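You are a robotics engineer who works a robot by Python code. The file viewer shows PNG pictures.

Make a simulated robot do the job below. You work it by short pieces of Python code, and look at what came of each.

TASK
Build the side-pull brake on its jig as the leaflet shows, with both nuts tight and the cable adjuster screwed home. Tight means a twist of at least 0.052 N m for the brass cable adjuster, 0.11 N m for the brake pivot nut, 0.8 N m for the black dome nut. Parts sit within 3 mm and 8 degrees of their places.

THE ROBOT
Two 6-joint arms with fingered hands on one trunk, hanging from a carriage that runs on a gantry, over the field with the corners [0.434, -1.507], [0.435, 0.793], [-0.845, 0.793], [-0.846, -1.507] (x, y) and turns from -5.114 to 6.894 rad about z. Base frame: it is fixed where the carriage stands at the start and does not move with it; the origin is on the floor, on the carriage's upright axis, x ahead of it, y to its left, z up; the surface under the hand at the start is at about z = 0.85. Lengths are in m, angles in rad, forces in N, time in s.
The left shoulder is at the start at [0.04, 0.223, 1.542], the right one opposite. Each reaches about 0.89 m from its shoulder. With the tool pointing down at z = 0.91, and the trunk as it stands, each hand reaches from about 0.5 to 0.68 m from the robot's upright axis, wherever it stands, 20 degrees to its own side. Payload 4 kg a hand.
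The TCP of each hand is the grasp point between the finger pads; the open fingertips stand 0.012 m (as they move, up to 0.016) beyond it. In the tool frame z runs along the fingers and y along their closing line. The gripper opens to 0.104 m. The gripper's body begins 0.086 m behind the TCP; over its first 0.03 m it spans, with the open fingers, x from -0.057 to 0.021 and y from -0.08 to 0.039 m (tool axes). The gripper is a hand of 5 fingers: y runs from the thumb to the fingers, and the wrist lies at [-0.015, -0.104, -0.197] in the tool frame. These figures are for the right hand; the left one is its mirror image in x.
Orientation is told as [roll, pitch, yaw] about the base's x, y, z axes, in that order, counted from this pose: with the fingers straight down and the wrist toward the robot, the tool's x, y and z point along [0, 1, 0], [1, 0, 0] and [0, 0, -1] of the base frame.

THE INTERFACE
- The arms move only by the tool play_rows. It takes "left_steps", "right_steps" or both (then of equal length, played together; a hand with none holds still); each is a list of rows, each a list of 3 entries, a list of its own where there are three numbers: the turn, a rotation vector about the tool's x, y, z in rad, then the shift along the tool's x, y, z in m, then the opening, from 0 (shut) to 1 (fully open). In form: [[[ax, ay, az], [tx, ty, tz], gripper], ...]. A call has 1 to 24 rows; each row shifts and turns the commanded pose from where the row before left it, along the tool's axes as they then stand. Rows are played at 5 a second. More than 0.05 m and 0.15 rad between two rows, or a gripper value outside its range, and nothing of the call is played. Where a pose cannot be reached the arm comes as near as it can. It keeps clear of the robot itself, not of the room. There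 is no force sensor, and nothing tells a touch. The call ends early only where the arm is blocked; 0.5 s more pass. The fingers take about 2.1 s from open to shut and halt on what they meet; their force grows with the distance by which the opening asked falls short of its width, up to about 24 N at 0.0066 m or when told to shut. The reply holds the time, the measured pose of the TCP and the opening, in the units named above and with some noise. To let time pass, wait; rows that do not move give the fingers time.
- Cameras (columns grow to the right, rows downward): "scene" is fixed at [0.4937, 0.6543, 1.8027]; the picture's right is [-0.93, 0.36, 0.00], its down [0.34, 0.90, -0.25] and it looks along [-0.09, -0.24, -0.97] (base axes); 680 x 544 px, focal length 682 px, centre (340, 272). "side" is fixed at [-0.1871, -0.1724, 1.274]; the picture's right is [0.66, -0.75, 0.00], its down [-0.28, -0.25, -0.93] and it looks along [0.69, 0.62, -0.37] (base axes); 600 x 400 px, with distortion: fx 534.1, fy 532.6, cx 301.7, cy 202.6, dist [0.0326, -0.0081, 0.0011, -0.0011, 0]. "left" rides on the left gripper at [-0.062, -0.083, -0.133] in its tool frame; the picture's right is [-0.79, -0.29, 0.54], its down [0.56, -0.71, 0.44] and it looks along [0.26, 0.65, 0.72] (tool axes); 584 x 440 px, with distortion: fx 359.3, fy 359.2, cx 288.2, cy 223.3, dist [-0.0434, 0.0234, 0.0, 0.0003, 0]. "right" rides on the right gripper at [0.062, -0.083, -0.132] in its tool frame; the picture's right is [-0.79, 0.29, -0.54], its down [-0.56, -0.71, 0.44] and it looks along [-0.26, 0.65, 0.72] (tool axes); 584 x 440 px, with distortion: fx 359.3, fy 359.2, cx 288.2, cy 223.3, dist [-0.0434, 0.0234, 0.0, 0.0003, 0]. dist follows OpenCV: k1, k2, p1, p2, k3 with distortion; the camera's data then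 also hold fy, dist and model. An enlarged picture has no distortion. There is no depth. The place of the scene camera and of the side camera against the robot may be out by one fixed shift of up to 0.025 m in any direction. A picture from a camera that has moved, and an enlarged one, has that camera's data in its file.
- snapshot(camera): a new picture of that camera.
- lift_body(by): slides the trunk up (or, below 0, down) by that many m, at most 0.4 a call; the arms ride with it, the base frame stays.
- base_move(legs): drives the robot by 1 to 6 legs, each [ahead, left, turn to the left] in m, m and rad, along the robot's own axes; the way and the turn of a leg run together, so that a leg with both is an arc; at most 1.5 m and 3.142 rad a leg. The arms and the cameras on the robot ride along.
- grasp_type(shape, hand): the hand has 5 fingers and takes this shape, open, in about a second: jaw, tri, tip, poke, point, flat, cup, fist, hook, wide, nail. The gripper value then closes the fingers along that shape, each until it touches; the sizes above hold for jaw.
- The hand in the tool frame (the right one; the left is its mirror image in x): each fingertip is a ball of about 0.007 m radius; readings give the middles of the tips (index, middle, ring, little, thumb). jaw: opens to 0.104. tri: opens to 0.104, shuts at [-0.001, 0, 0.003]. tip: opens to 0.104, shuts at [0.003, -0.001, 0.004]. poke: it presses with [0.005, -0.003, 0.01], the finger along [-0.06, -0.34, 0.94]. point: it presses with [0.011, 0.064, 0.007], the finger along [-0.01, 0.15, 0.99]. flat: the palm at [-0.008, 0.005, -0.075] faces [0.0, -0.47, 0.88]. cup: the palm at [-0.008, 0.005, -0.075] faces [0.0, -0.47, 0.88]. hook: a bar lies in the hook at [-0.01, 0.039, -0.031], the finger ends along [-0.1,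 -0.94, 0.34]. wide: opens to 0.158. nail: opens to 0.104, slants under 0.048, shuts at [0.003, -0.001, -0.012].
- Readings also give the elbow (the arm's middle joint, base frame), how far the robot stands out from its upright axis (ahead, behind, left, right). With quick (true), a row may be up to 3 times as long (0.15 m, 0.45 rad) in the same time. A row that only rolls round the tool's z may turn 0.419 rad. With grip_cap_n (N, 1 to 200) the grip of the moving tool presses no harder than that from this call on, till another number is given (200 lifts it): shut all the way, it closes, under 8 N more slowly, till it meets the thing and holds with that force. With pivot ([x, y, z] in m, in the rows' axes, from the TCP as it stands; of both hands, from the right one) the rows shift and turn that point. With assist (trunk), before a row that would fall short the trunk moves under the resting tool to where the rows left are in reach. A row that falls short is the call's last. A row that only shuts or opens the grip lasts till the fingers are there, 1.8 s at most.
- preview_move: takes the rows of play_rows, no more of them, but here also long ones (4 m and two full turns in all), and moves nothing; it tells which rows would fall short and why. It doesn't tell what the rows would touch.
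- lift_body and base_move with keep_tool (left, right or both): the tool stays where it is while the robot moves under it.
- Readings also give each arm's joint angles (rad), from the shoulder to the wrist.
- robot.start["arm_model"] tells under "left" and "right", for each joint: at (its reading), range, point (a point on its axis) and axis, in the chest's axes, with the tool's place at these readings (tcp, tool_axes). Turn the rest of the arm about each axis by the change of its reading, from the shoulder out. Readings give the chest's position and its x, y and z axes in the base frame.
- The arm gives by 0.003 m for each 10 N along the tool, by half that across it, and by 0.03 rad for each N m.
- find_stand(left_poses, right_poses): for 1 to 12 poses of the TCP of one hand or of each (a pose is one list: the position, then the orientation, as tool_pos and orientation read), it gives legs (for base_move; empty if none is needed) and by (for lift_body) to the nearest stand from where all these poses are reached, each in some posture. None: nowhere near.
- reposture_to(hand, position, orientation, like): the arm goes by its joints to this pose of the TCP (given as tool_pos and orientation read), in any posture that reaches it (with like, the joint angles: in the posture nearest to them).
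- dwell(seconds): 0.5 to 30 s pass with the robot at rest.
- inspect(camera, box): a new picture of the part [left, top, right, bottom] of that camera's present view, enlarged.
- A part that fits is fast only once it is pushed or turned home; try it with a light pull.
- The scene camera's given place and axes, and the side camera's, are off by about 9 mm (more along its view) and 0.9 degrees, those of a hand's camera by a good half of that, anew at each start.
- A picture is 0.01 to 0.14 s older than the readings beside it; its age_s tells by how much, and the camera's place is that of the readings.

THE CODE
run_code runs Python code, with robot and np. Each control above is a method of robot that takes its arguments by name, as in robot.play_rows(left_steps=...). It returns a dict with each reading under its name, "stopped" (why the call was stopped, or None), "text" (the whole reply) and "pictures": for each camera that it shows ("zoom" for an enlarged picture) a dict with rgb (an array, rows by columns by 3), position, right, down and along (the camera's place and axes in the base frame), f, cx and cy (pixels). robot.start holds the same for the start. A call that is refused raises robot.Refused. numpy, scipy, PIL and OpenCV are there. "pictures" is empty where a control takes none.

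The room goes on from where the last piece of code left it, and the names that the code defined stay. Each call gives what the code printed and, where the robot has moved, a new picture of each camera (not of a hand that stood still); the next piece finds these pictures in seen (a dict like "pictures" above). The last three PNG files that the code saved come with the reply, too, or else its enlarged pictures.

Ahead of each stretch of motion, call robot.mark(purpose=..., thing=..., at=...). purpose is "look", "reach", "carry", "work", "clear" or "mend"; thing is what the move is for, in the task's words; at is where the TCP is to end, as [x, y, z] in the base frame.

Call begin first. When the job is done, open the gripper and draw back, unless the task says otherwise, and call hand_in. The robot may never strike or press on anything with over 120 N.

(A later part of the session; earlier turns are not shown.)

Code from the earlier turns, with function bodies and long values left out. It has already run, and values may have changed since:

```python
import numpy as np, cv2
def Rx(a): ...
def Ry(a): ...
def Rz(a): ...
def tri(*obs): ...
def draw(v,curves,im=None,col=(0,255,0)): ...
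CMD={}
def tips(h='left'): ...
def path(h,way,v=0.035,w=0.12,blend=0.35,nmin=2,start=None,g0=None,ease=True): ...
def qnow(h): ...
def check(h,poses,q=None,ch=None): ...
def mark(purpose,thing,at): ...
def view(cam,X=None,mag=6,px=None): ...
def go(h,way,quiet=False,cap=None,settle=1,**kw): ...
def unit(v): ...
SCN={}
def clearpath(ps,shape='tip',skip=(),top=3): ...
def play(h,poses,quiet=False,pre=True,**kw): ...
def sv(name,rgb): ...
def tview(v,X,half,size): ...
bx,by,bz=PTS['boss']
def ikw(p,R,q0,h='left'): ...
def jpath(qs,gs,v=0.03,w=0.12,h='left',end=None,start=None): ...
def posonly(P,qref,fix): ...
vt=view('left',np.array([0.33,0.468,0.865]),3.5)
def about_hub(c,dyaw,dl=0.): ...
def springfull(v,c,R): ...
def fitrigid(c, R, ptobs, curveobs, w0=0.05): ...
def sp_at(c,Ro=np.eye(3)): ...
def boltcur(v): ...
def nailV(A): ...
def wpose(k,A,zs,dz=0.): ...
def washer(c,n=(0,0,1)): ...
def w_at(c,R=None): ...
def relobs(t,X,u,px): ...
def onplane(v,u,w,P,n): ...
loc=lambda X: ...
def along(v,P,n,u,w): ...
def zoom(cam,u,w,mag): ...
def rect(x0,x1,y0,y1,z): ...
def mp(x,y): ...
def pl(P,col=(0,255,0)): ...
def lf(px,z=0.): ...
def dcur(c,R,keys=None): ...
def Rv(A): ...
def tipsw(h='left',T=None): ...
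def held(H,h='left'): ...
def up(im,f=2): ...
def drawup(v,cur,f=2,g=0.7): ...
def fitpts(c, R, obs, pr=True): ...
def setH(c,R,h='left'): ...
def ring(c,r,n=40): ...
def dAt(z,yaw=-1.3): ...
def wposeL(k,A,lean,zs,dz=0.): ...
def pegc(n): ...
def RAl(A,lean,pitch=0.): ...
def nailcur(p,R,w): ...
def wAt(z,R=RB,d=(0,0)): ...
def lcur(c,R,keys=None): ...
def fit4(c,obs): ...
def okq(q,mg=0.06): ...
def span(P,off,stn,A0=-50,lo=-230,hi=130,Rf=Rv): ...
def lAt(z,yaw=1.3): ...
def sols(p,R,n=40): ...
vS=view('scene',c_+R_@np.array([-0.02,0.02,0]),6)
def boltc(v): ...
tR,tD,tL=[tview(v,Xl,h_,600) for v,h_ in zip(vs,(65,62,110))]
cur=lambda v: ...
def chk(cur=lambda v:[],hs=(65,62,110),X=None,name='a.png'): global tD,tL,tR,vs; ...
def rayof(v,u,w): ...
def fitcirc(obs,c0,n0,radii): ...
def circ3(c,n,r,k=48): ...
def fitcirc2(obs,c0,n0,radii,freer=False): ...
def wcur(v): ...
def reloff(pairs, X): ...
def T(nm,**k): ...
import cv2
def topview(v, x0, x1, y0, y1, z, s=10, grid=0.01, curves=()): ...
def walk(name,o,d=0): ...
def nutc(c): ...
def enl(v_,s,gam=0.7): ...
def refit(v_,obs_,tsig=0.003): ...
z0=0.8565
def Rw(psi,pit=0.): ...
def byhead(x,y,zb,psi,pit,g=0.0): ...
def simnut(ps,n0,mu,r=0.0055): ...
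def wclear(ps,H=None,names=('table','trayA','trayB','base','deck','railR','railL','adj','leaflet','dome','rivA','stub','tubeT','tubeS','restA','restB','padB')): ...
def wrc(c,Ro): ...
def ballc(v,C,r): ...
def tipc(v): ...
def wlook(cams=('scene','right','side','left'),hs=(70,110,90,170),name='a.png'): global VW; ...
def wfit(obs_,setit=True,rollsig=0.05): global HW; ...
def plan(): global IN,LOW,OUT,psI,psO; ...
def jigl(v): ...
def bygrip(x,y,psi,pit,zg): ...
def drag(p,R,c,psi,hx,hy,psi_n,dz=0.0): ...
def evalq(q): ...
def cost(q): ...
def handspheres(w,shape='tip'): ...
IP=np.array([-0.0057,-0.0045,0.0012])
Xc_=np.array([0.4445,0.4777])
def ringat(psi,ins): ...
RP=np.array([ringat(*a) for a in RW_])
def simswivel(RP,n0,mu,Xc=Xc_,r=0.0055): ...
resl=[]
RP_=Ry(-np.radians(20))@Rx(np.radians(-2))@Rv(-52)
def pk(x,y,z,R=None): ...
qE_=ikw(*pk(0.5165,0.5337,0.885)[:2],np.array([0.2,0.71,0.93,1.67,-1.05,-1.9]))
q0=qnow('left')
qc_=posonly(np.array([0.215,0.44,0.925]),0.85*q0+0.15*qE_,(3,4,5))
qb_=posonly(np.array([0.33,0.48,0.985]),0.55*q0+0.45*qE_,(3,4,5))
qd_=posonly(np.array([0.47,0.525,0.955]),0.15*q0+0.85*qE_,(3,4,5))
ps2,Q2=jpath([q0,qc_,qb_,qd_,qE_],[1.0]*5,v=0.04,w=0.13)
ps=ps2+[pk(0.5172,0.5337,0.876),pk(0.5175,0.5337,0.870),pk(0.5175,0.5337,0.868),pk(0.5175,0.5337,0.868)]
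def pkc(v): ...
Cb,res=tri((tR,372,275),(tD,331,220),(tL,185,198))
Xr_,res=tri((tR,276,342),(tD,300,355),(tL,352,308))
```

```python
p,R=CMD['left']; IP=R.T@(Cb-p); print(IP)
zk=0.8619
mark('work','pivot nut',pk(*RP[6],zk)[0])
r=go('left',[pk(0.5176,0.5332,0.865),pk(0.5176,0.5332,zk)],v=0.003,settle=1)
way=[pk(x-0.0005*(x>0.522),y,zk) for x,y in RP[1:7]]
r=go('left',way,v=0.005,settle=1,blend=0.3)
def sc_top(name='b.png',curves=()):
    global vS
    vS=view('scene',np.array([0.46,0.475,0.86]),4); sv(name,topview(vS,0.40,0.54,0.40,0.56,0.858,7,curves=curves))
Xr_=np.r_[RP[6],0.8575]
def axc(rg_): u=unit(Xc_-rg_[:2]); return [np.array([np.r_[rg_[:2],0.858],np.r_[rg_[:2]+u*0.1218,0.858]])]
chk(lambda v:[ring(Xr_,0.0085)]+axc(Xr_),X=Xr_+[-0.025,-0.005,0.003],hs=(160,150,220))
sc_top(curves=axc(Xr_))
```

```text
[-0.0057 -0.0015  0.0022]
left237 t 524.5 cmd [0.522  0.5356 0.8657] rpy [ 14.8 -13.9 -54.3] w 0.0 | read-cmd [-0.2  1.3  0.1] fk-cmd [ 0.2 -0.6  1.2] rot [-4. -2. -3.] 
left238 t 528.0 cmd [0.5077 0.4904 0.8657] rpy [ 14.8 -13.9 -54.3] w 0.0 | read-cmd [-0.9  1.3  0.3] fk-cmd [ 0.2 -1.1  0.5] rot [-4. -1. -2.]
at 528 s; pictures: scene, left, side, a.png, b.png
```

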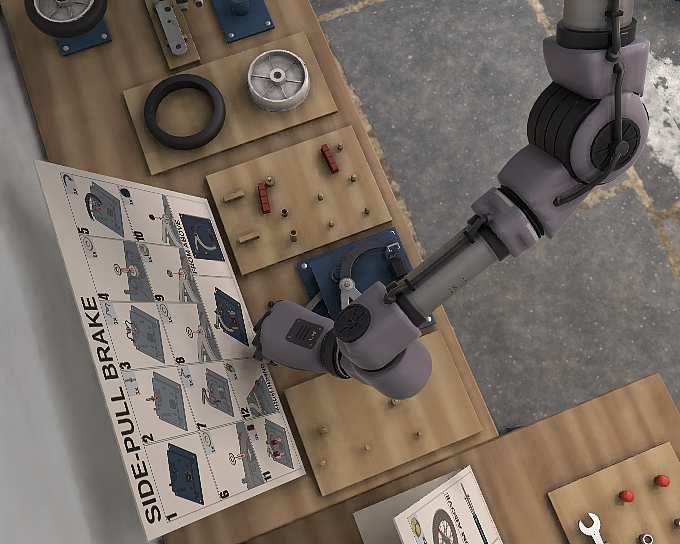

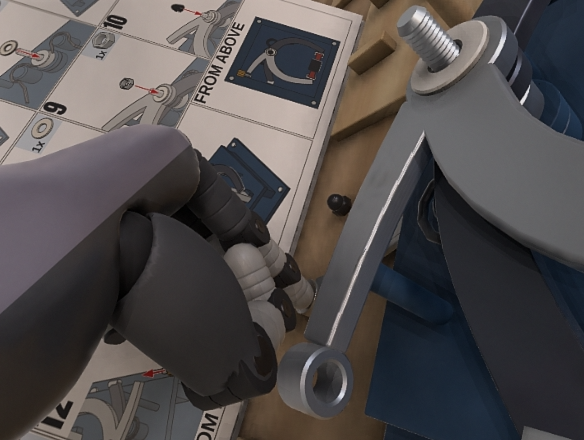

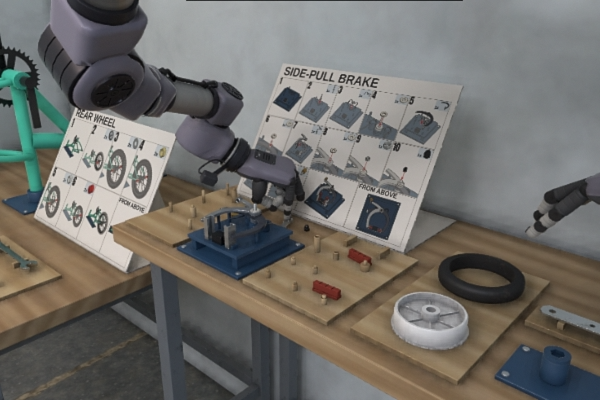

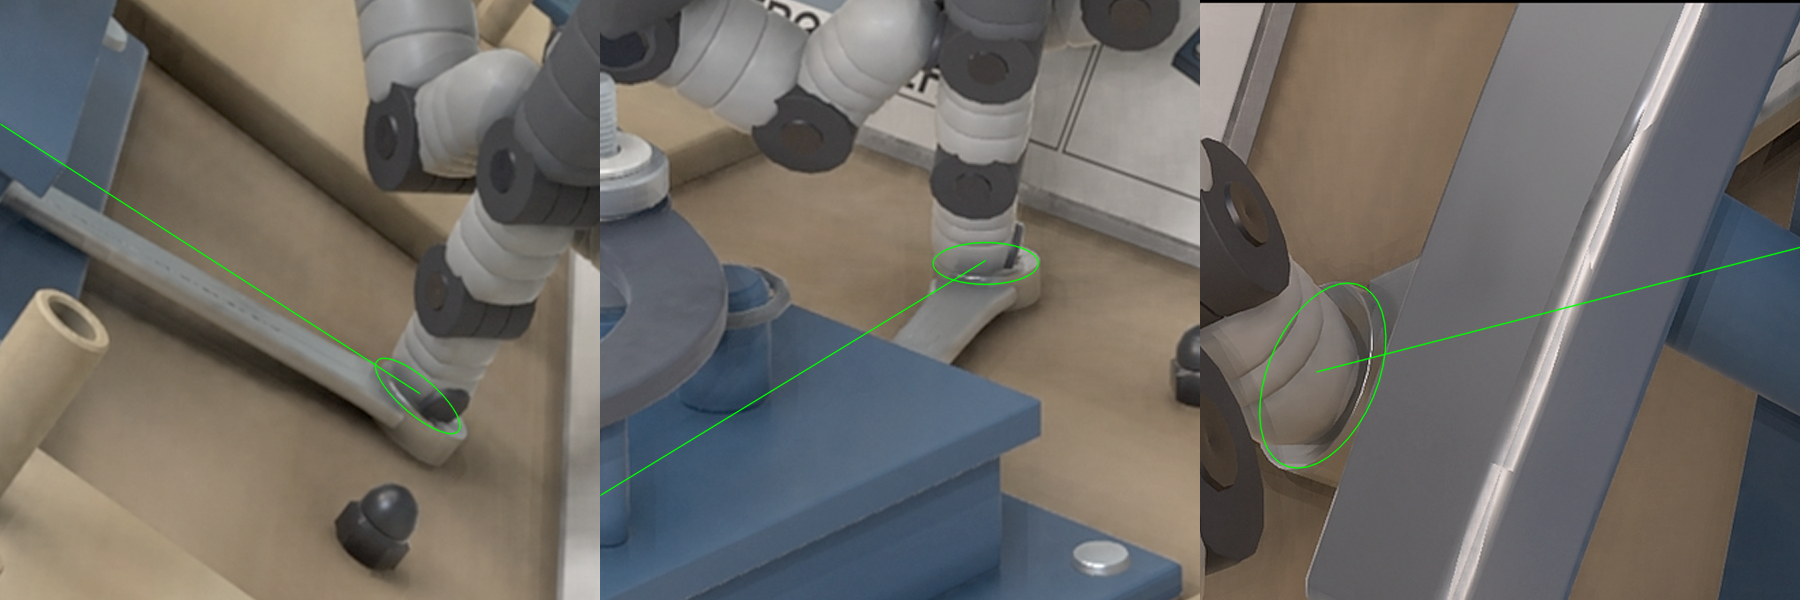

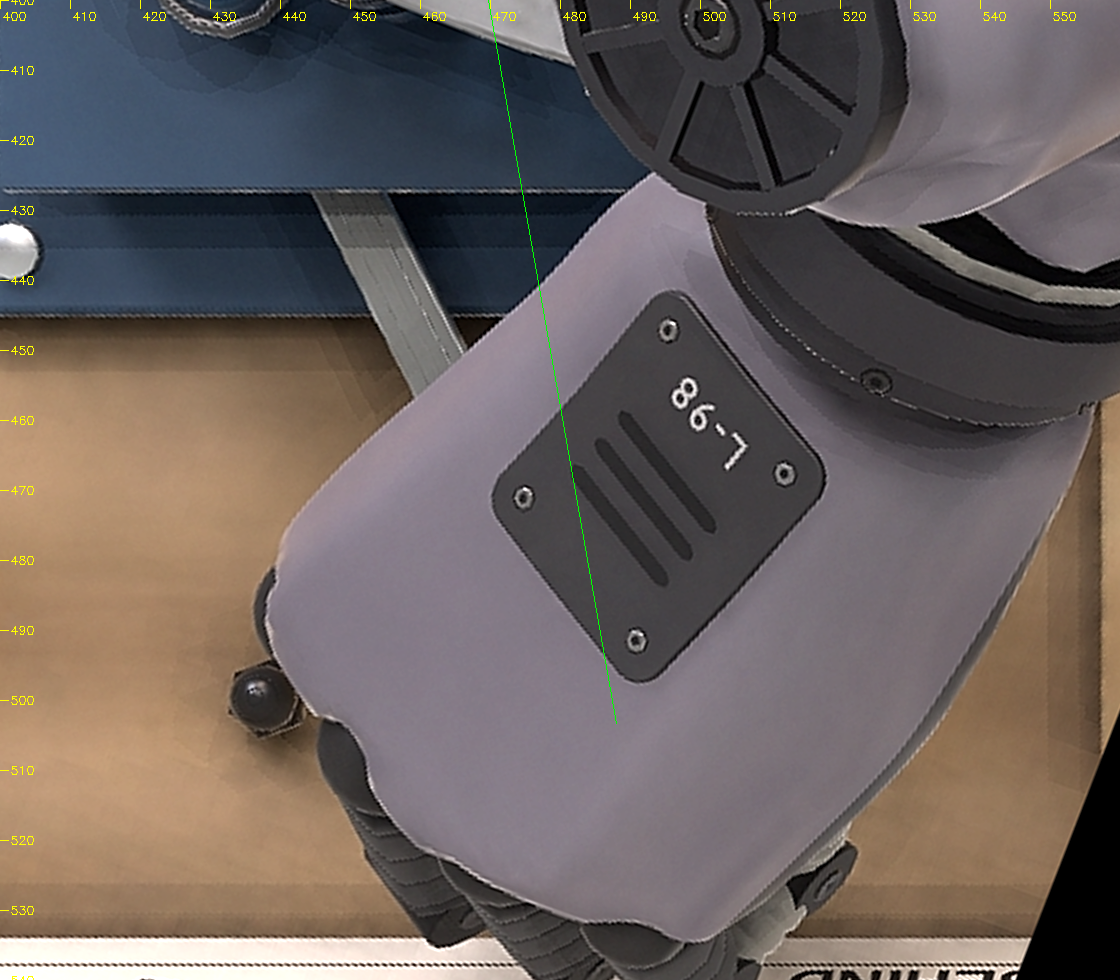

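```python
th0=26.5; zk=0.8615
def hp(hx,hy,th,dth=0.0,z=None):
    rg_=np.array([hx,hy])+0.1218*np.array([np.cos(np.radians(th)),np.sin(np.radians(th))])
    return pk(rg_[0],rg_[1],zk if z is None else z,Rz(np.radians(th-th0+dth))@RP_)
HP=[(0.406,0.4338,26.5),(0.416,0.437,29),(0.422,0.449,34),(0.4205,0.461,33),(0.412,0.470,26),(0.398,0.472,17),(0.386,0.466,14),(0.385,0.456,24),(0.392,0.447,33),(0.405,0.4425,43),(0.421,0.444,52)]
ps=path('left',[hp(*a) for a in HP],v=0.006,w=0.05); print(len(ps),clearpath([(p,R,0) for p,R,g in ps],'poke',skip=('wrench','ring',('index','table')),top=5)); print(check('left',ps)[0][:,4].round(2))
way=[hp(*a) for a in HP[:4]]
mark('work','pivot nut',way[-1][0])
r=go('left',way,v=0.006,w=0.05,settle=1,blend=0.3)
def axh(hx,hy,th): u=np.array([np.cos(np.radians(th)),np.sin(np.radians(th)),0]); h=np.array([hx,hy,0.858]); return [np.array([h,h+u*0.1218]),ring(h,0.011)]
sc_top(curves=axh(*HP[3]))
```

```text
33 [(7.8, 'index', 'leaflet', 7), (8.5, 'index', 'trayB', 32), (9.3, 'thumb', 'eye', 27), (9.7, 'thumb', 'deck', 27), (10.1, 'thumb', 'adj', 29)]
[-0.93 -0.94 -0.94 -0.93 -0.92 -0.9  -0.89 -0.87 -0.88 -0.91 -0.96 -1.02 -1.07 -1.11 -1.16 -1.19 -1.2  -1.2  -1.18 -1.13 -1.07 -1.01 -0.95 -0.9  -0.84 -0.79
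 -0.74 -0.68 -0.64 -0.59 -0.55 -0.51 -0.5 ]
left239 t 530.9 cmd [0.5267 0.5302 0.8653] rpy [ 15.1 -14.  -47.3] w 0.0 | read-cmd [-0.5  0.8 -0.9] fk-cmd [-0.  -1.1 -0.1] rot [-2. -7.  7.]
at 531 s; pictures: scene, left, side, b.png
```

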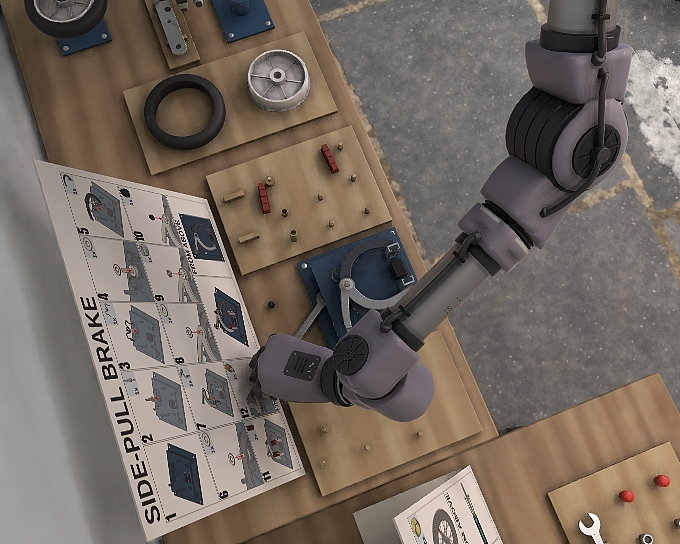

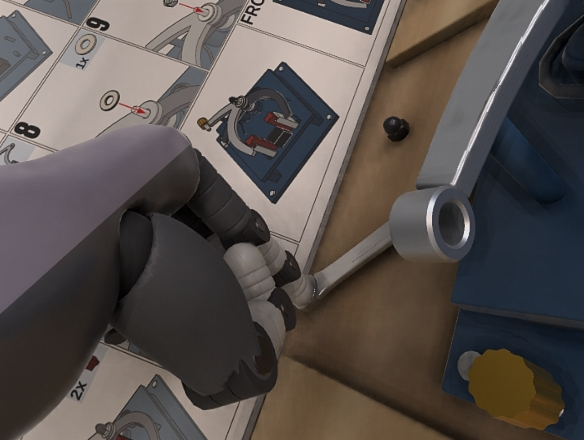

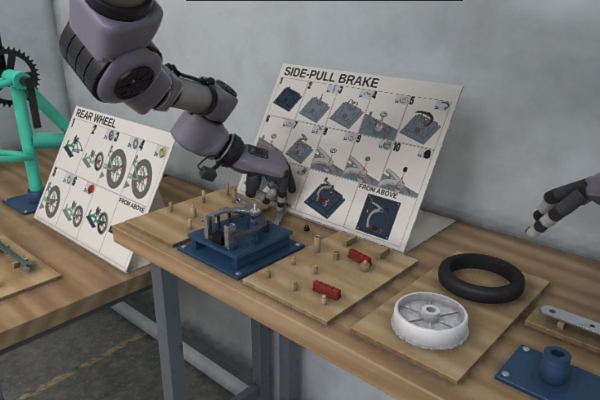

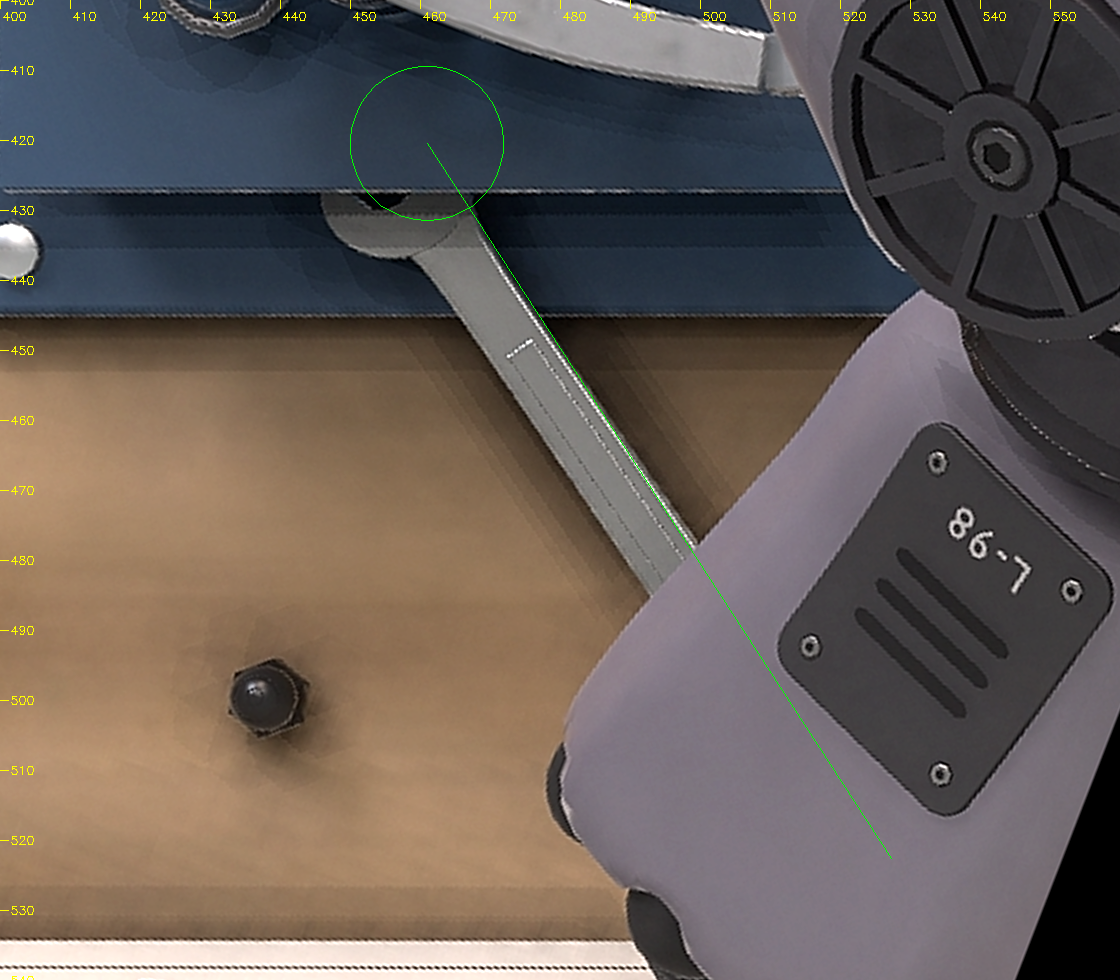

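```python
way=[hp(0.4185,0.467,31.5,-3),hp(0.410,0.4755,24.5,-3),hp(0.397,0.477,16,-3),hp(0.3835,0.472,12,-2.5)]
ps=path('left',way,v=0.006,w=0.05); print(len(ps),clearpath([(p,R,0) for p,R,g in ps],'poke',skip=('wrench','ring',('index','table')),top=5))
mark('work','pivot nut',way[-1][0])
r=go('left',way,v=0.006,w=0.05,settle=1,blend=0.3)
sc_top(curves=axh(0.3835,0.472,12))
X=np.array([0.47,0.49,0.858]); v=view('right',X,6); t=tview(v,X,170,800); v2=view('side',X,6); t2=tview(v2,X,150,800)
sv('a.png',np.hstack([draw(t,axh(0.3835,0.472,12)),draw(t2,axh(0.3835,0.472,12))]))
```

```text
12 [(8.1, 'index', 'leaflet', 0), (12.3, 'ring', 'leaflet', 0), (14.0, 'middle', 'leaflet', 0), (14.2, 'little', 'leaflet', 3), (14.2, 'thumb', 'trayB', 2)]
left240 t 534.1 cmd [0.5075 0.4983 0.8653] rpy [ 14.9 -13.5 -71. ] w 0.0 | read-cmd [-0.8  2.4 -0.4] fk-cmd [-0.6  0.4  1.1] rot [4. 1. 2.]
at 534 s; pictures: scene, left, side, b.png, a.png
```

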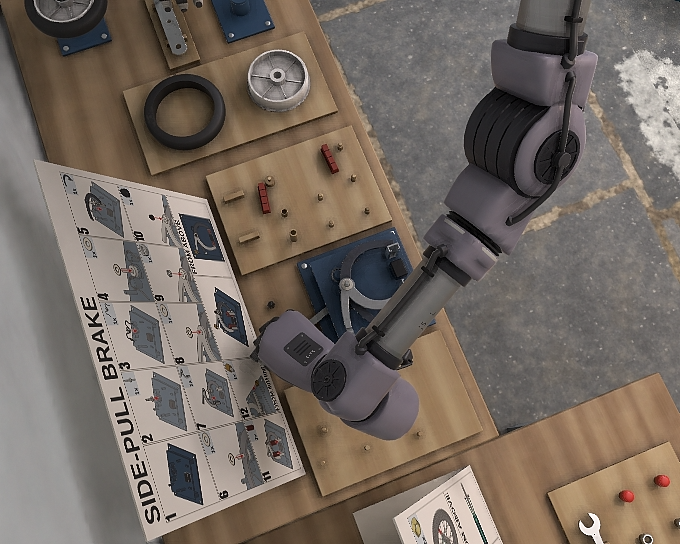

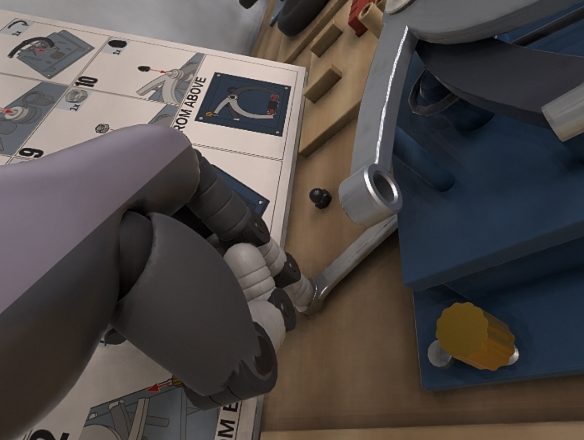

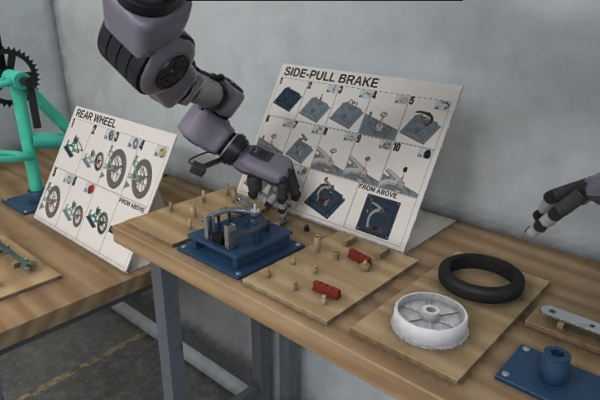

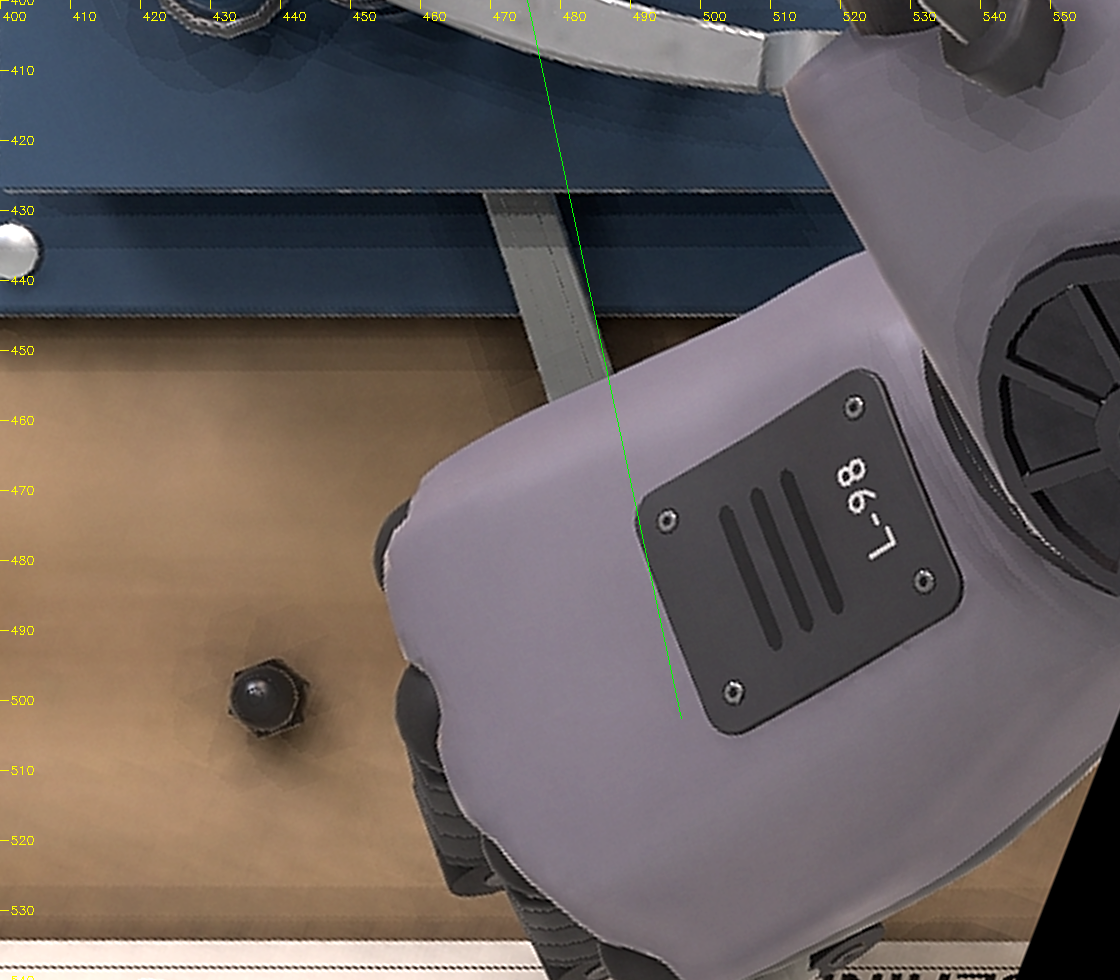

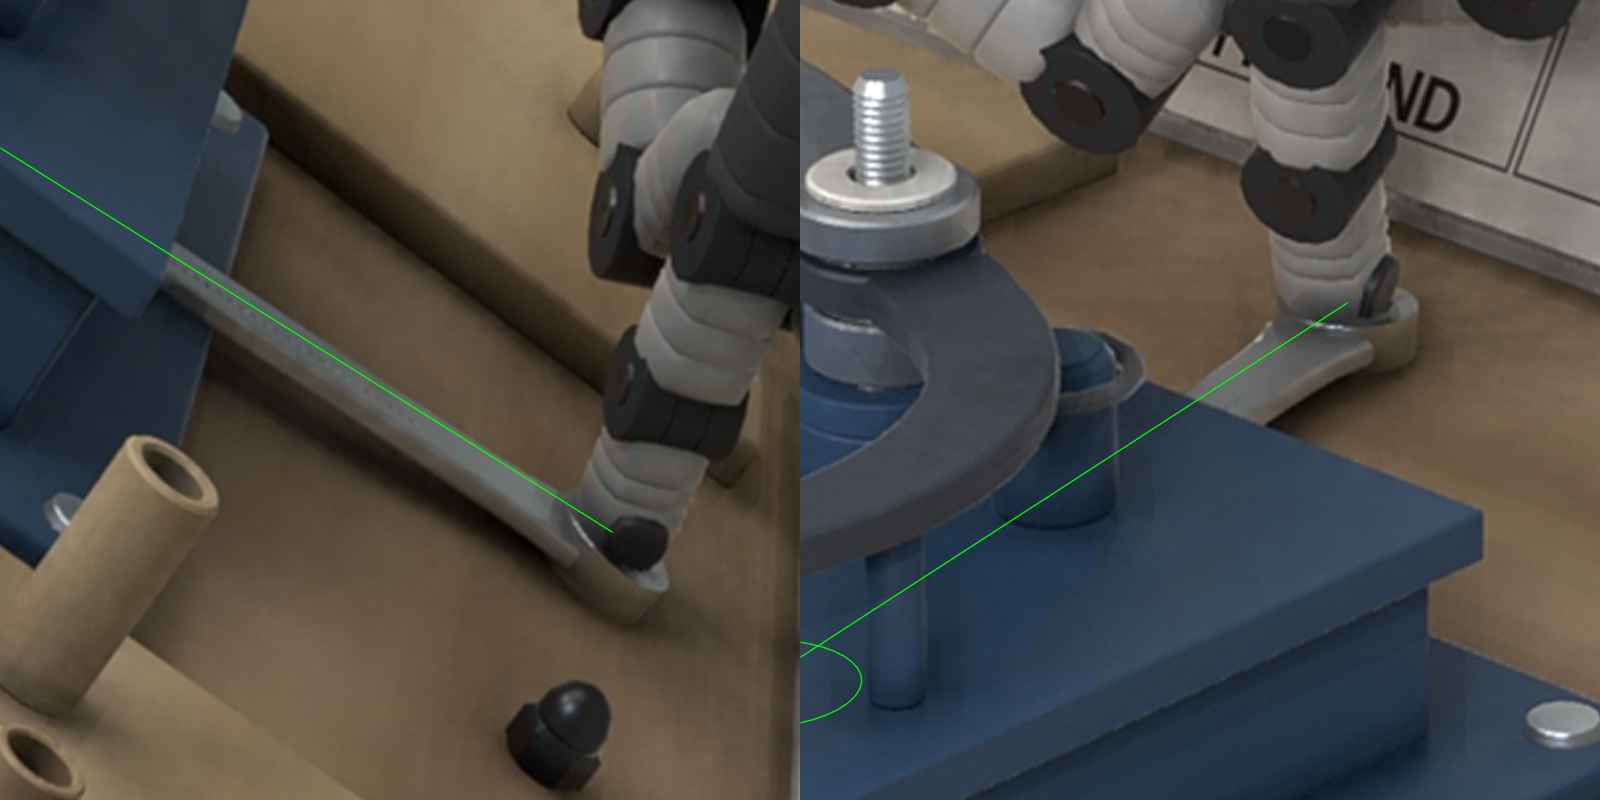

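```python
way=[hp(0.3830,0.460,17.5,-6),hp(0.3845,0.450,27,-2),hp(0.391,0.4435,35,0),hp(0.402,0.4405,43,0)]
ps=path('left',way,v=0.005,w=0.05); print(len(ps),clearpath([(p,R,0) for p,R,g in ps],'poke',skip=('wrench','ring',('index','table')),top=5))
mark('work','pivot nut',way[-1][0])
r=go('left',way,v=0.005,w=0.05,settle=1,blend=0.3)
sc_top(curves=axh(0.402,0.4405,43))
X=np.array([0.46,0.48,0.858]); v=view('right',X,6); t=tview(v,X,170,800); v2=view('left',X,3); t2=tview(v2,X,220,800)
sv('a.png',np.hstack([draw(t,axh(0.402,0.4405,43)),draw(t2,axh(0.402,0.4405,43))]))
```

```text
14 [(5.5, 'thumb', 'eye', 12), (6.0, 'thumb', 'deck', 11), (7.3, 'thumb', 'adj', 13), (12.8, 'thumb', 'lev', 11), (13.2, 'thumb', 'railL', 10)]
left241 t 537.5 cmd [0.4946 0.5271 0.8653] rpy [ 15.  -13.6 -37.6] w 0.0 | read-cmd [-0.8  2.7 -0.6] fk-cmd [0.1 0.1 1.1] rot [ 2. -1.  1.]
at 538 s; pictures: scene, left, side, b.png, a.png
```

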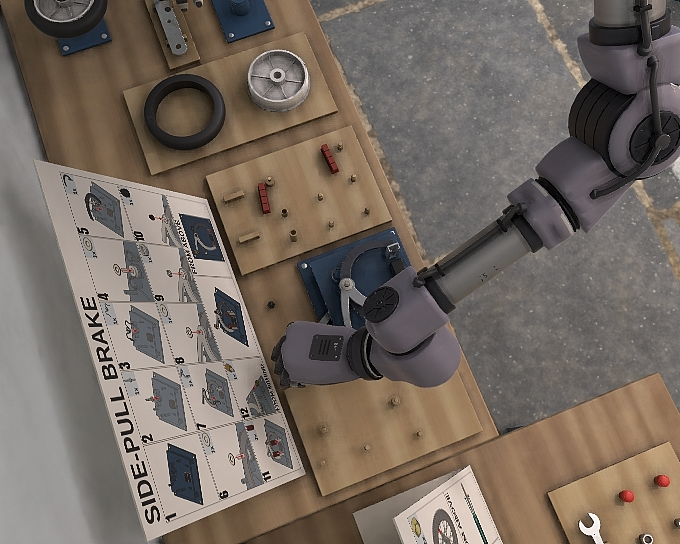

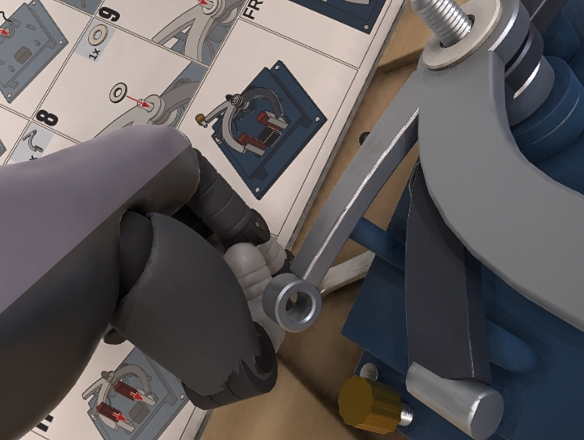

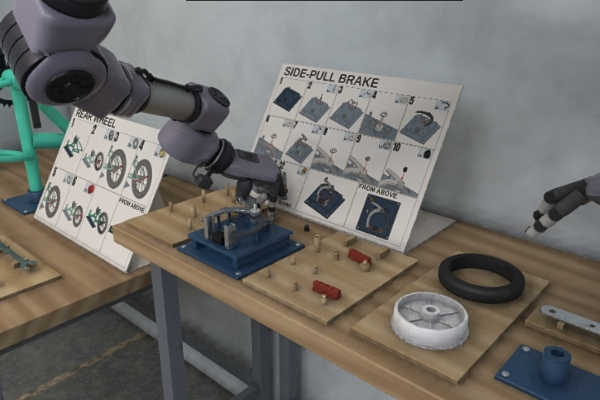

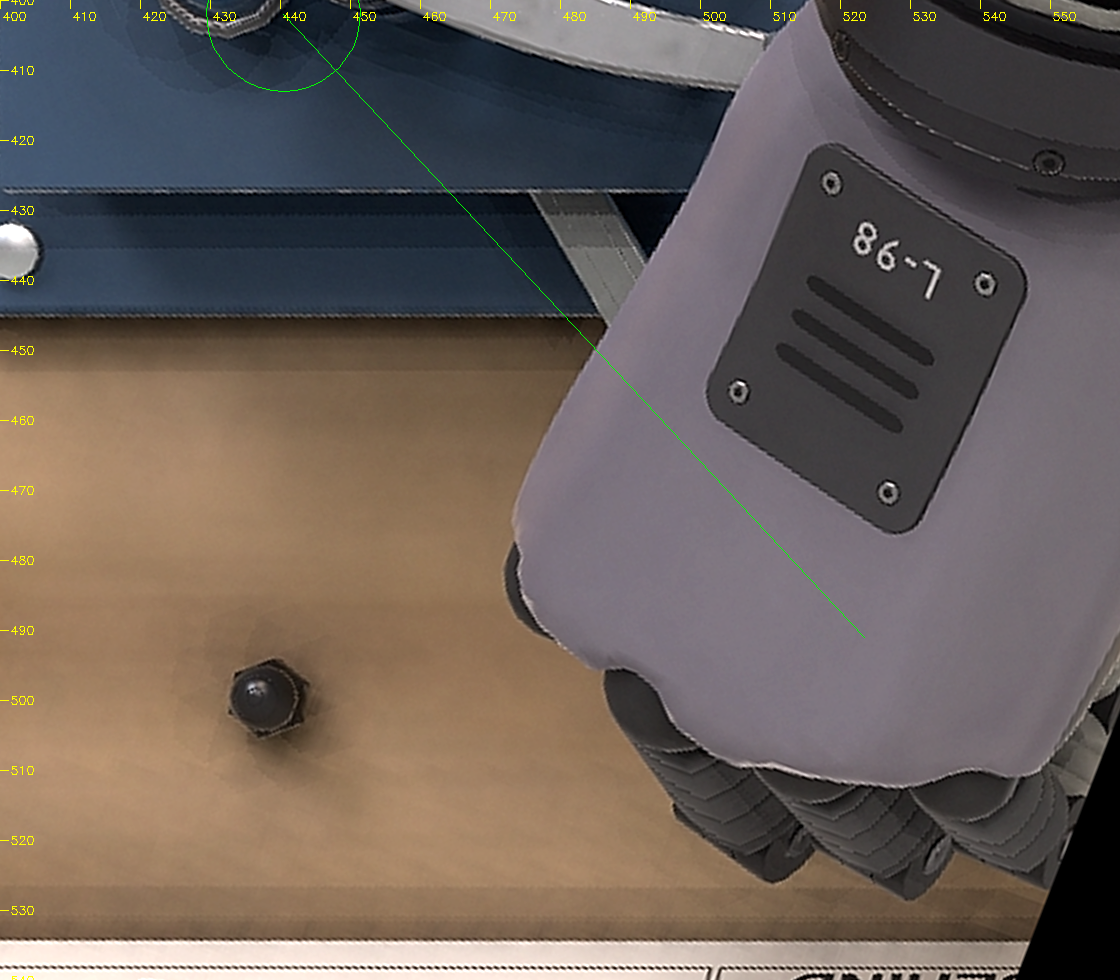

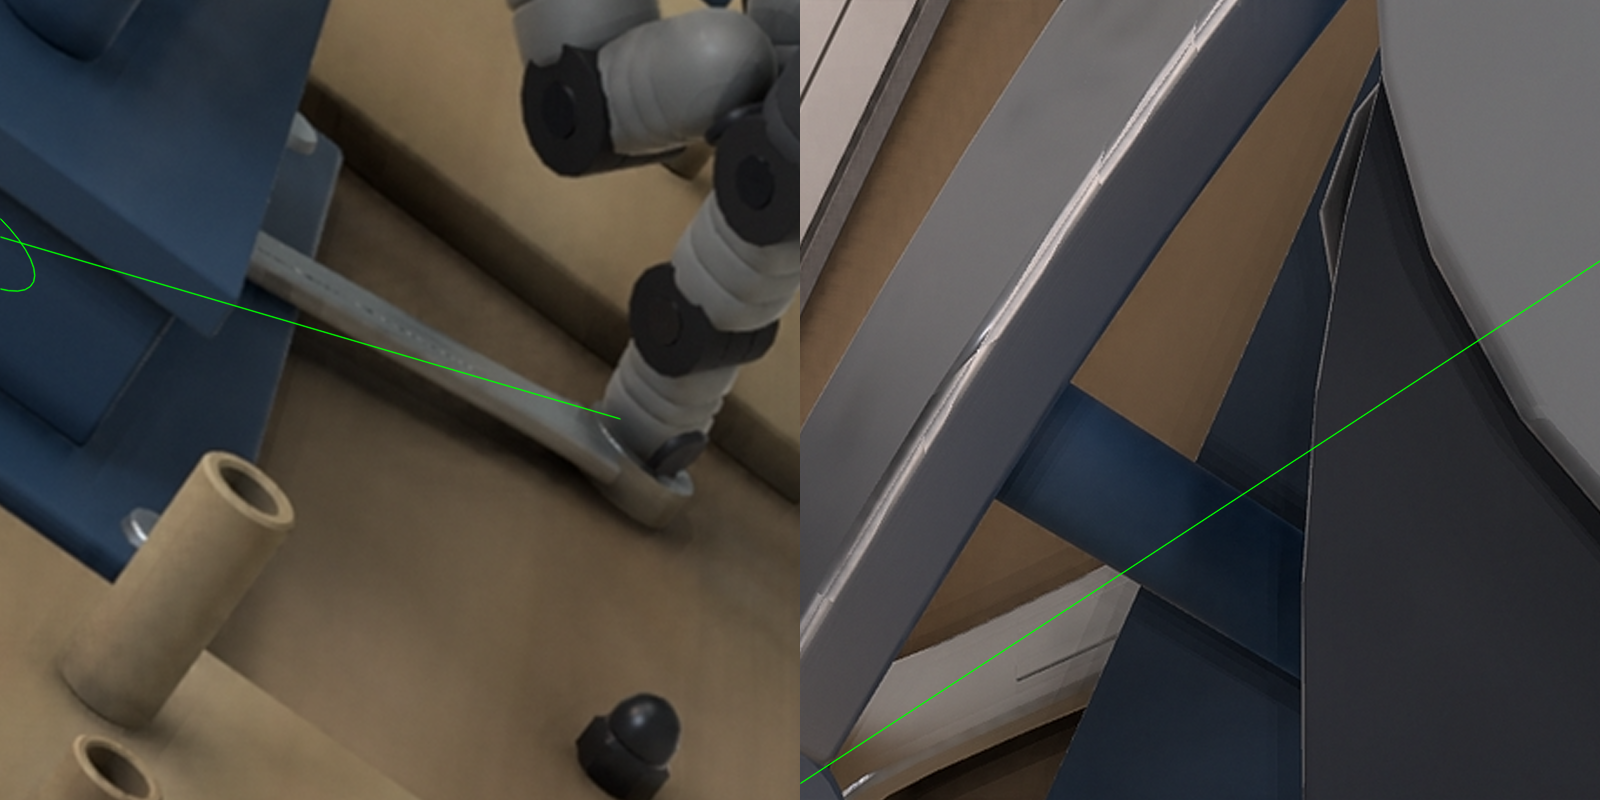

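```python
ob=[((0.3050,0.5143,z0),(366,1150)),((0.4247,0.5143,z0),(708,748)),((0.3050,0.4223,z0),(1500,557)),((0.3050,0.4123,z0),(1660,472)),((0.3050,0.5243,z0),(243,1212)),((0.4247,0.4123,z0),(1628,232))]
oz1,pj1,res,x=refit(vt,[(X,np.array(uv)/3) for X,uv in ob])
for z_ in (0.862,0.863,0.864,0.865,0.866,0.867): print(z_,(pj1(np.array([bx,by,z_]))*3).round(0))
print('nut foot',(pj1(np.array([0.383,0.4875,z0]))*3).round(0))
Xl=np.array([bx,by,0.915])
chk(lambda v:[ring(np.array([bx+0.0005,by,0.9277]),0.0023),ring(np.array([bx+0.0005,by,0.9171]),0.0078)],X=Xl,hs=(90,85,200))
```

```text
0.862 [1089.  508.]
0.863 [1083.  498.]
0.864 [1078.  489.]
0.865 [1072.  479.]
0.866 [1067.  470.]
0.867 [1061.  460.]
nut foot [860. 721.]
at 538 s; pictures: a.png
```

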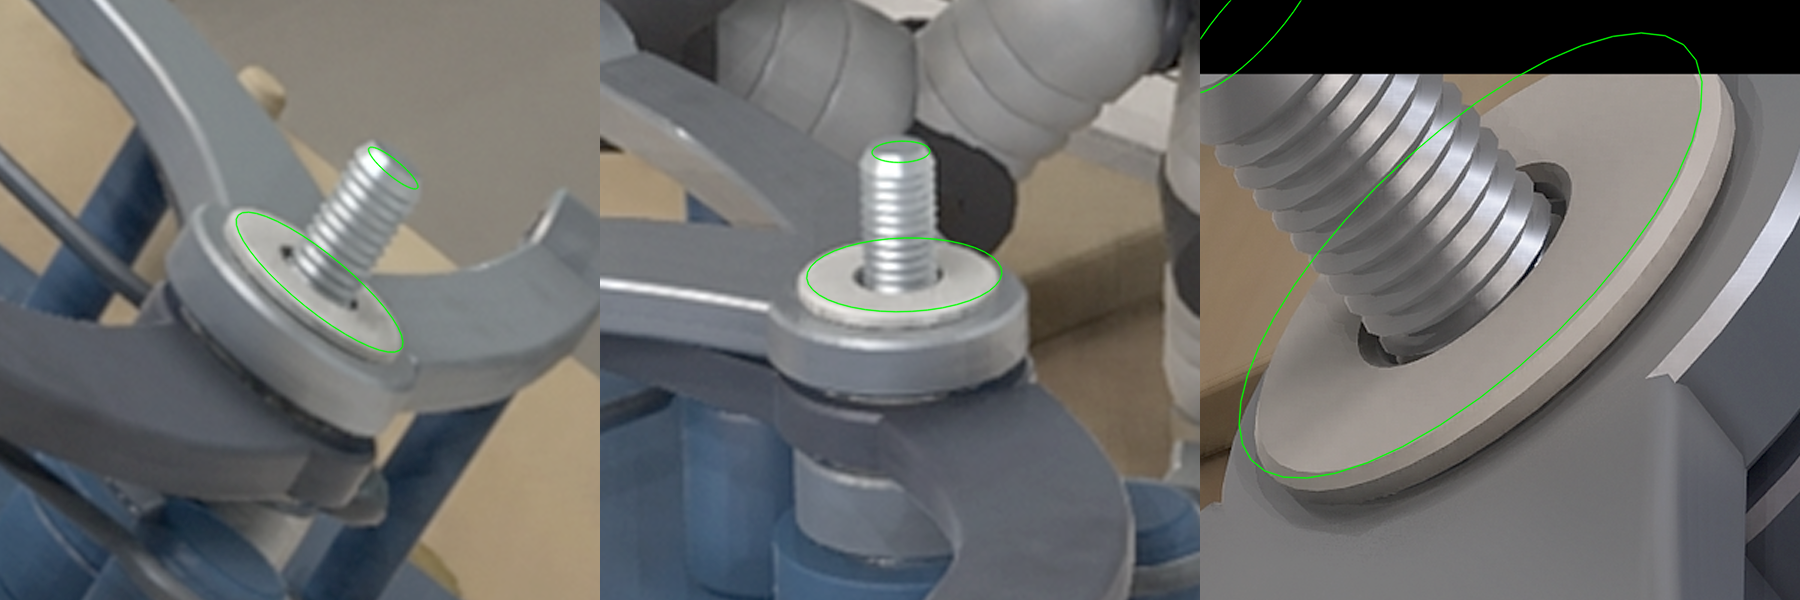

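```python
SCN['stub']=('cap',[bx,by,0.8675],[bx,by,0.88],0.003)
Xq=np.array([0.492,0.5205,0.858])
def ringview(name=None):
    v=view('right',Xq,6); t=tview(v,Xq,70,600); v2=view('side',Xq,6); t2=tview(v2,Xq,65,600); return t,t2
ta,ta2=ringview()
p,R=CMD['left']
mark('work','pivot nut',p+[0,0,0.0028])
r=go('left',[(p+[0,0,0.0028],R,1.0)],v=0.003,settle=2)
tb,tb2=ringview()
sv('a.png',np.vstack([np.hstack([draw(t_,[ring(Xq,0.0085)]) for t_ in pair]) for pair in((ta,ta2),(tb,tb2))]))
```

```text
left242 t 539.3 cmd [0.4946 0.5271 0.8681] rpy [ 15.  -13.6 -37.6] w 0.0 | read-cmd [-1.5  1.1 -1.6] fk-cmd [-1.4  1.1 -0.5] rot [ 2. -1.  1.]
at 539 s; pictures: scene, side, a.png
```

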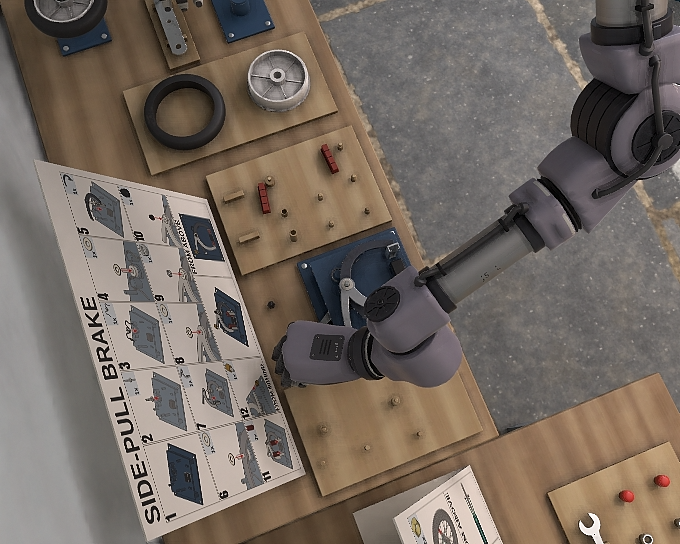

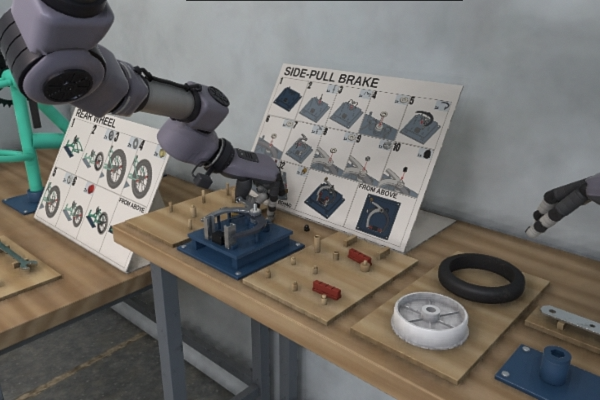

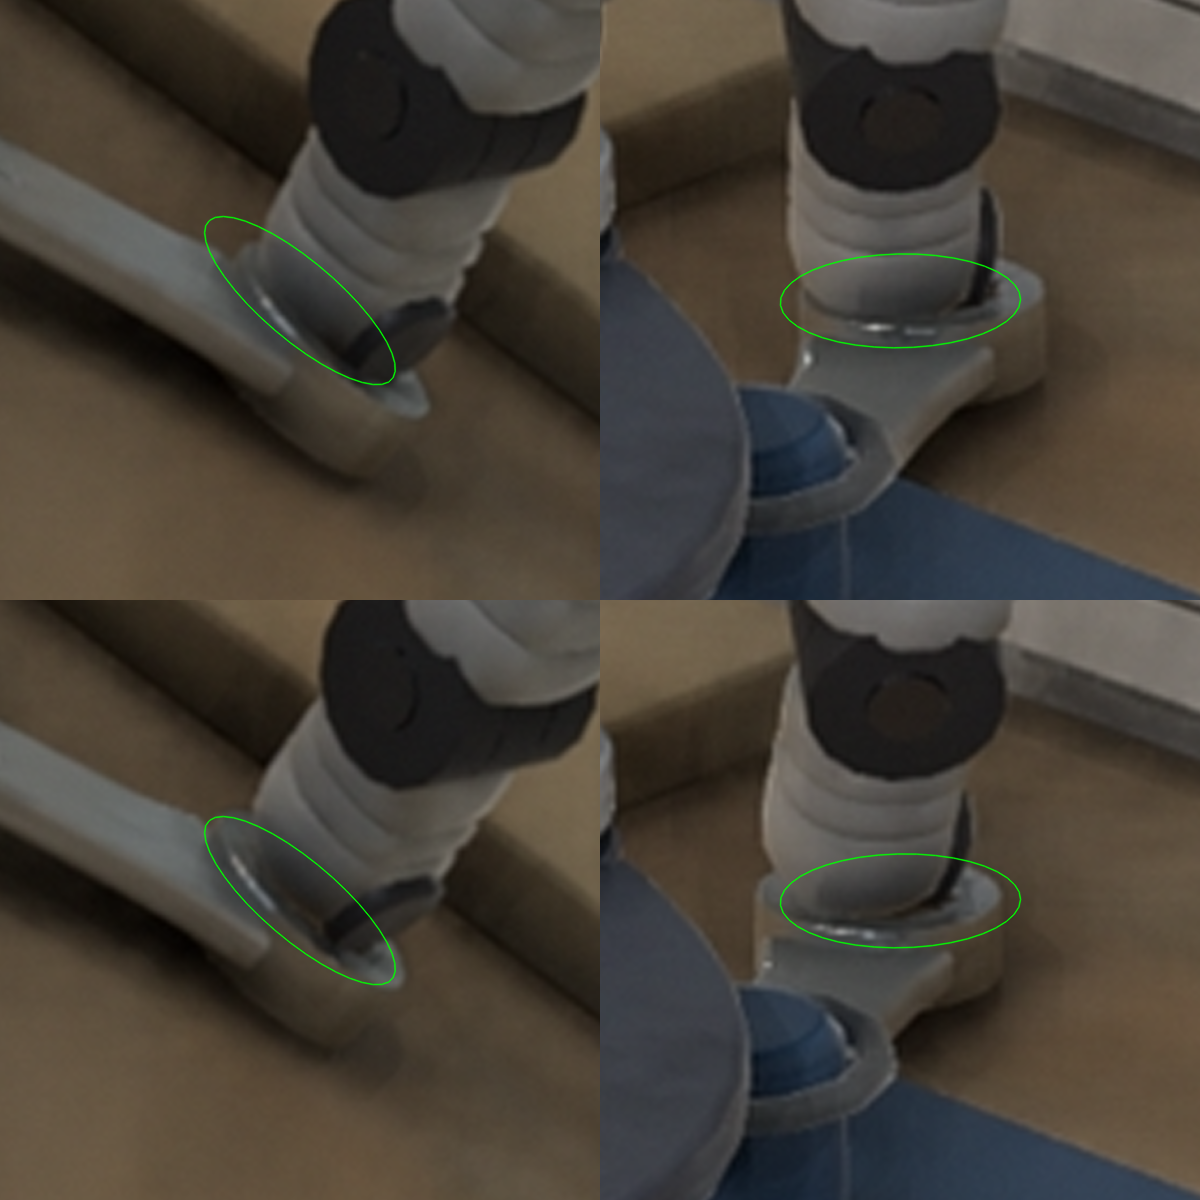

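```python
X=np.array([0.445,0.49,0.858]); v=view('right',X,6); t=tview(v,X,80,900)
vS=view('scene',np.array([0.44,0.485,0.86]),6)
imS=topview(vS,0.415,0.475,0.455,0.515,0.859,15)
cur=[np.array([[0.4445,0.44,0.8565],[0.4445,0.55,0.8565]])]
sv('a.png',np.hstack([draw(t,cur),imS[:900,:900] if imS.shape[0]>=900 else cv2.resize(imS,(900,900))]))
print(tri((tb,303,305),(tb2,278,298)))
```

```text
(array([0.493 , 0.5237, 0.8568]), array([0.09, 0.09]))
at 539 s; pictures: a.png
```

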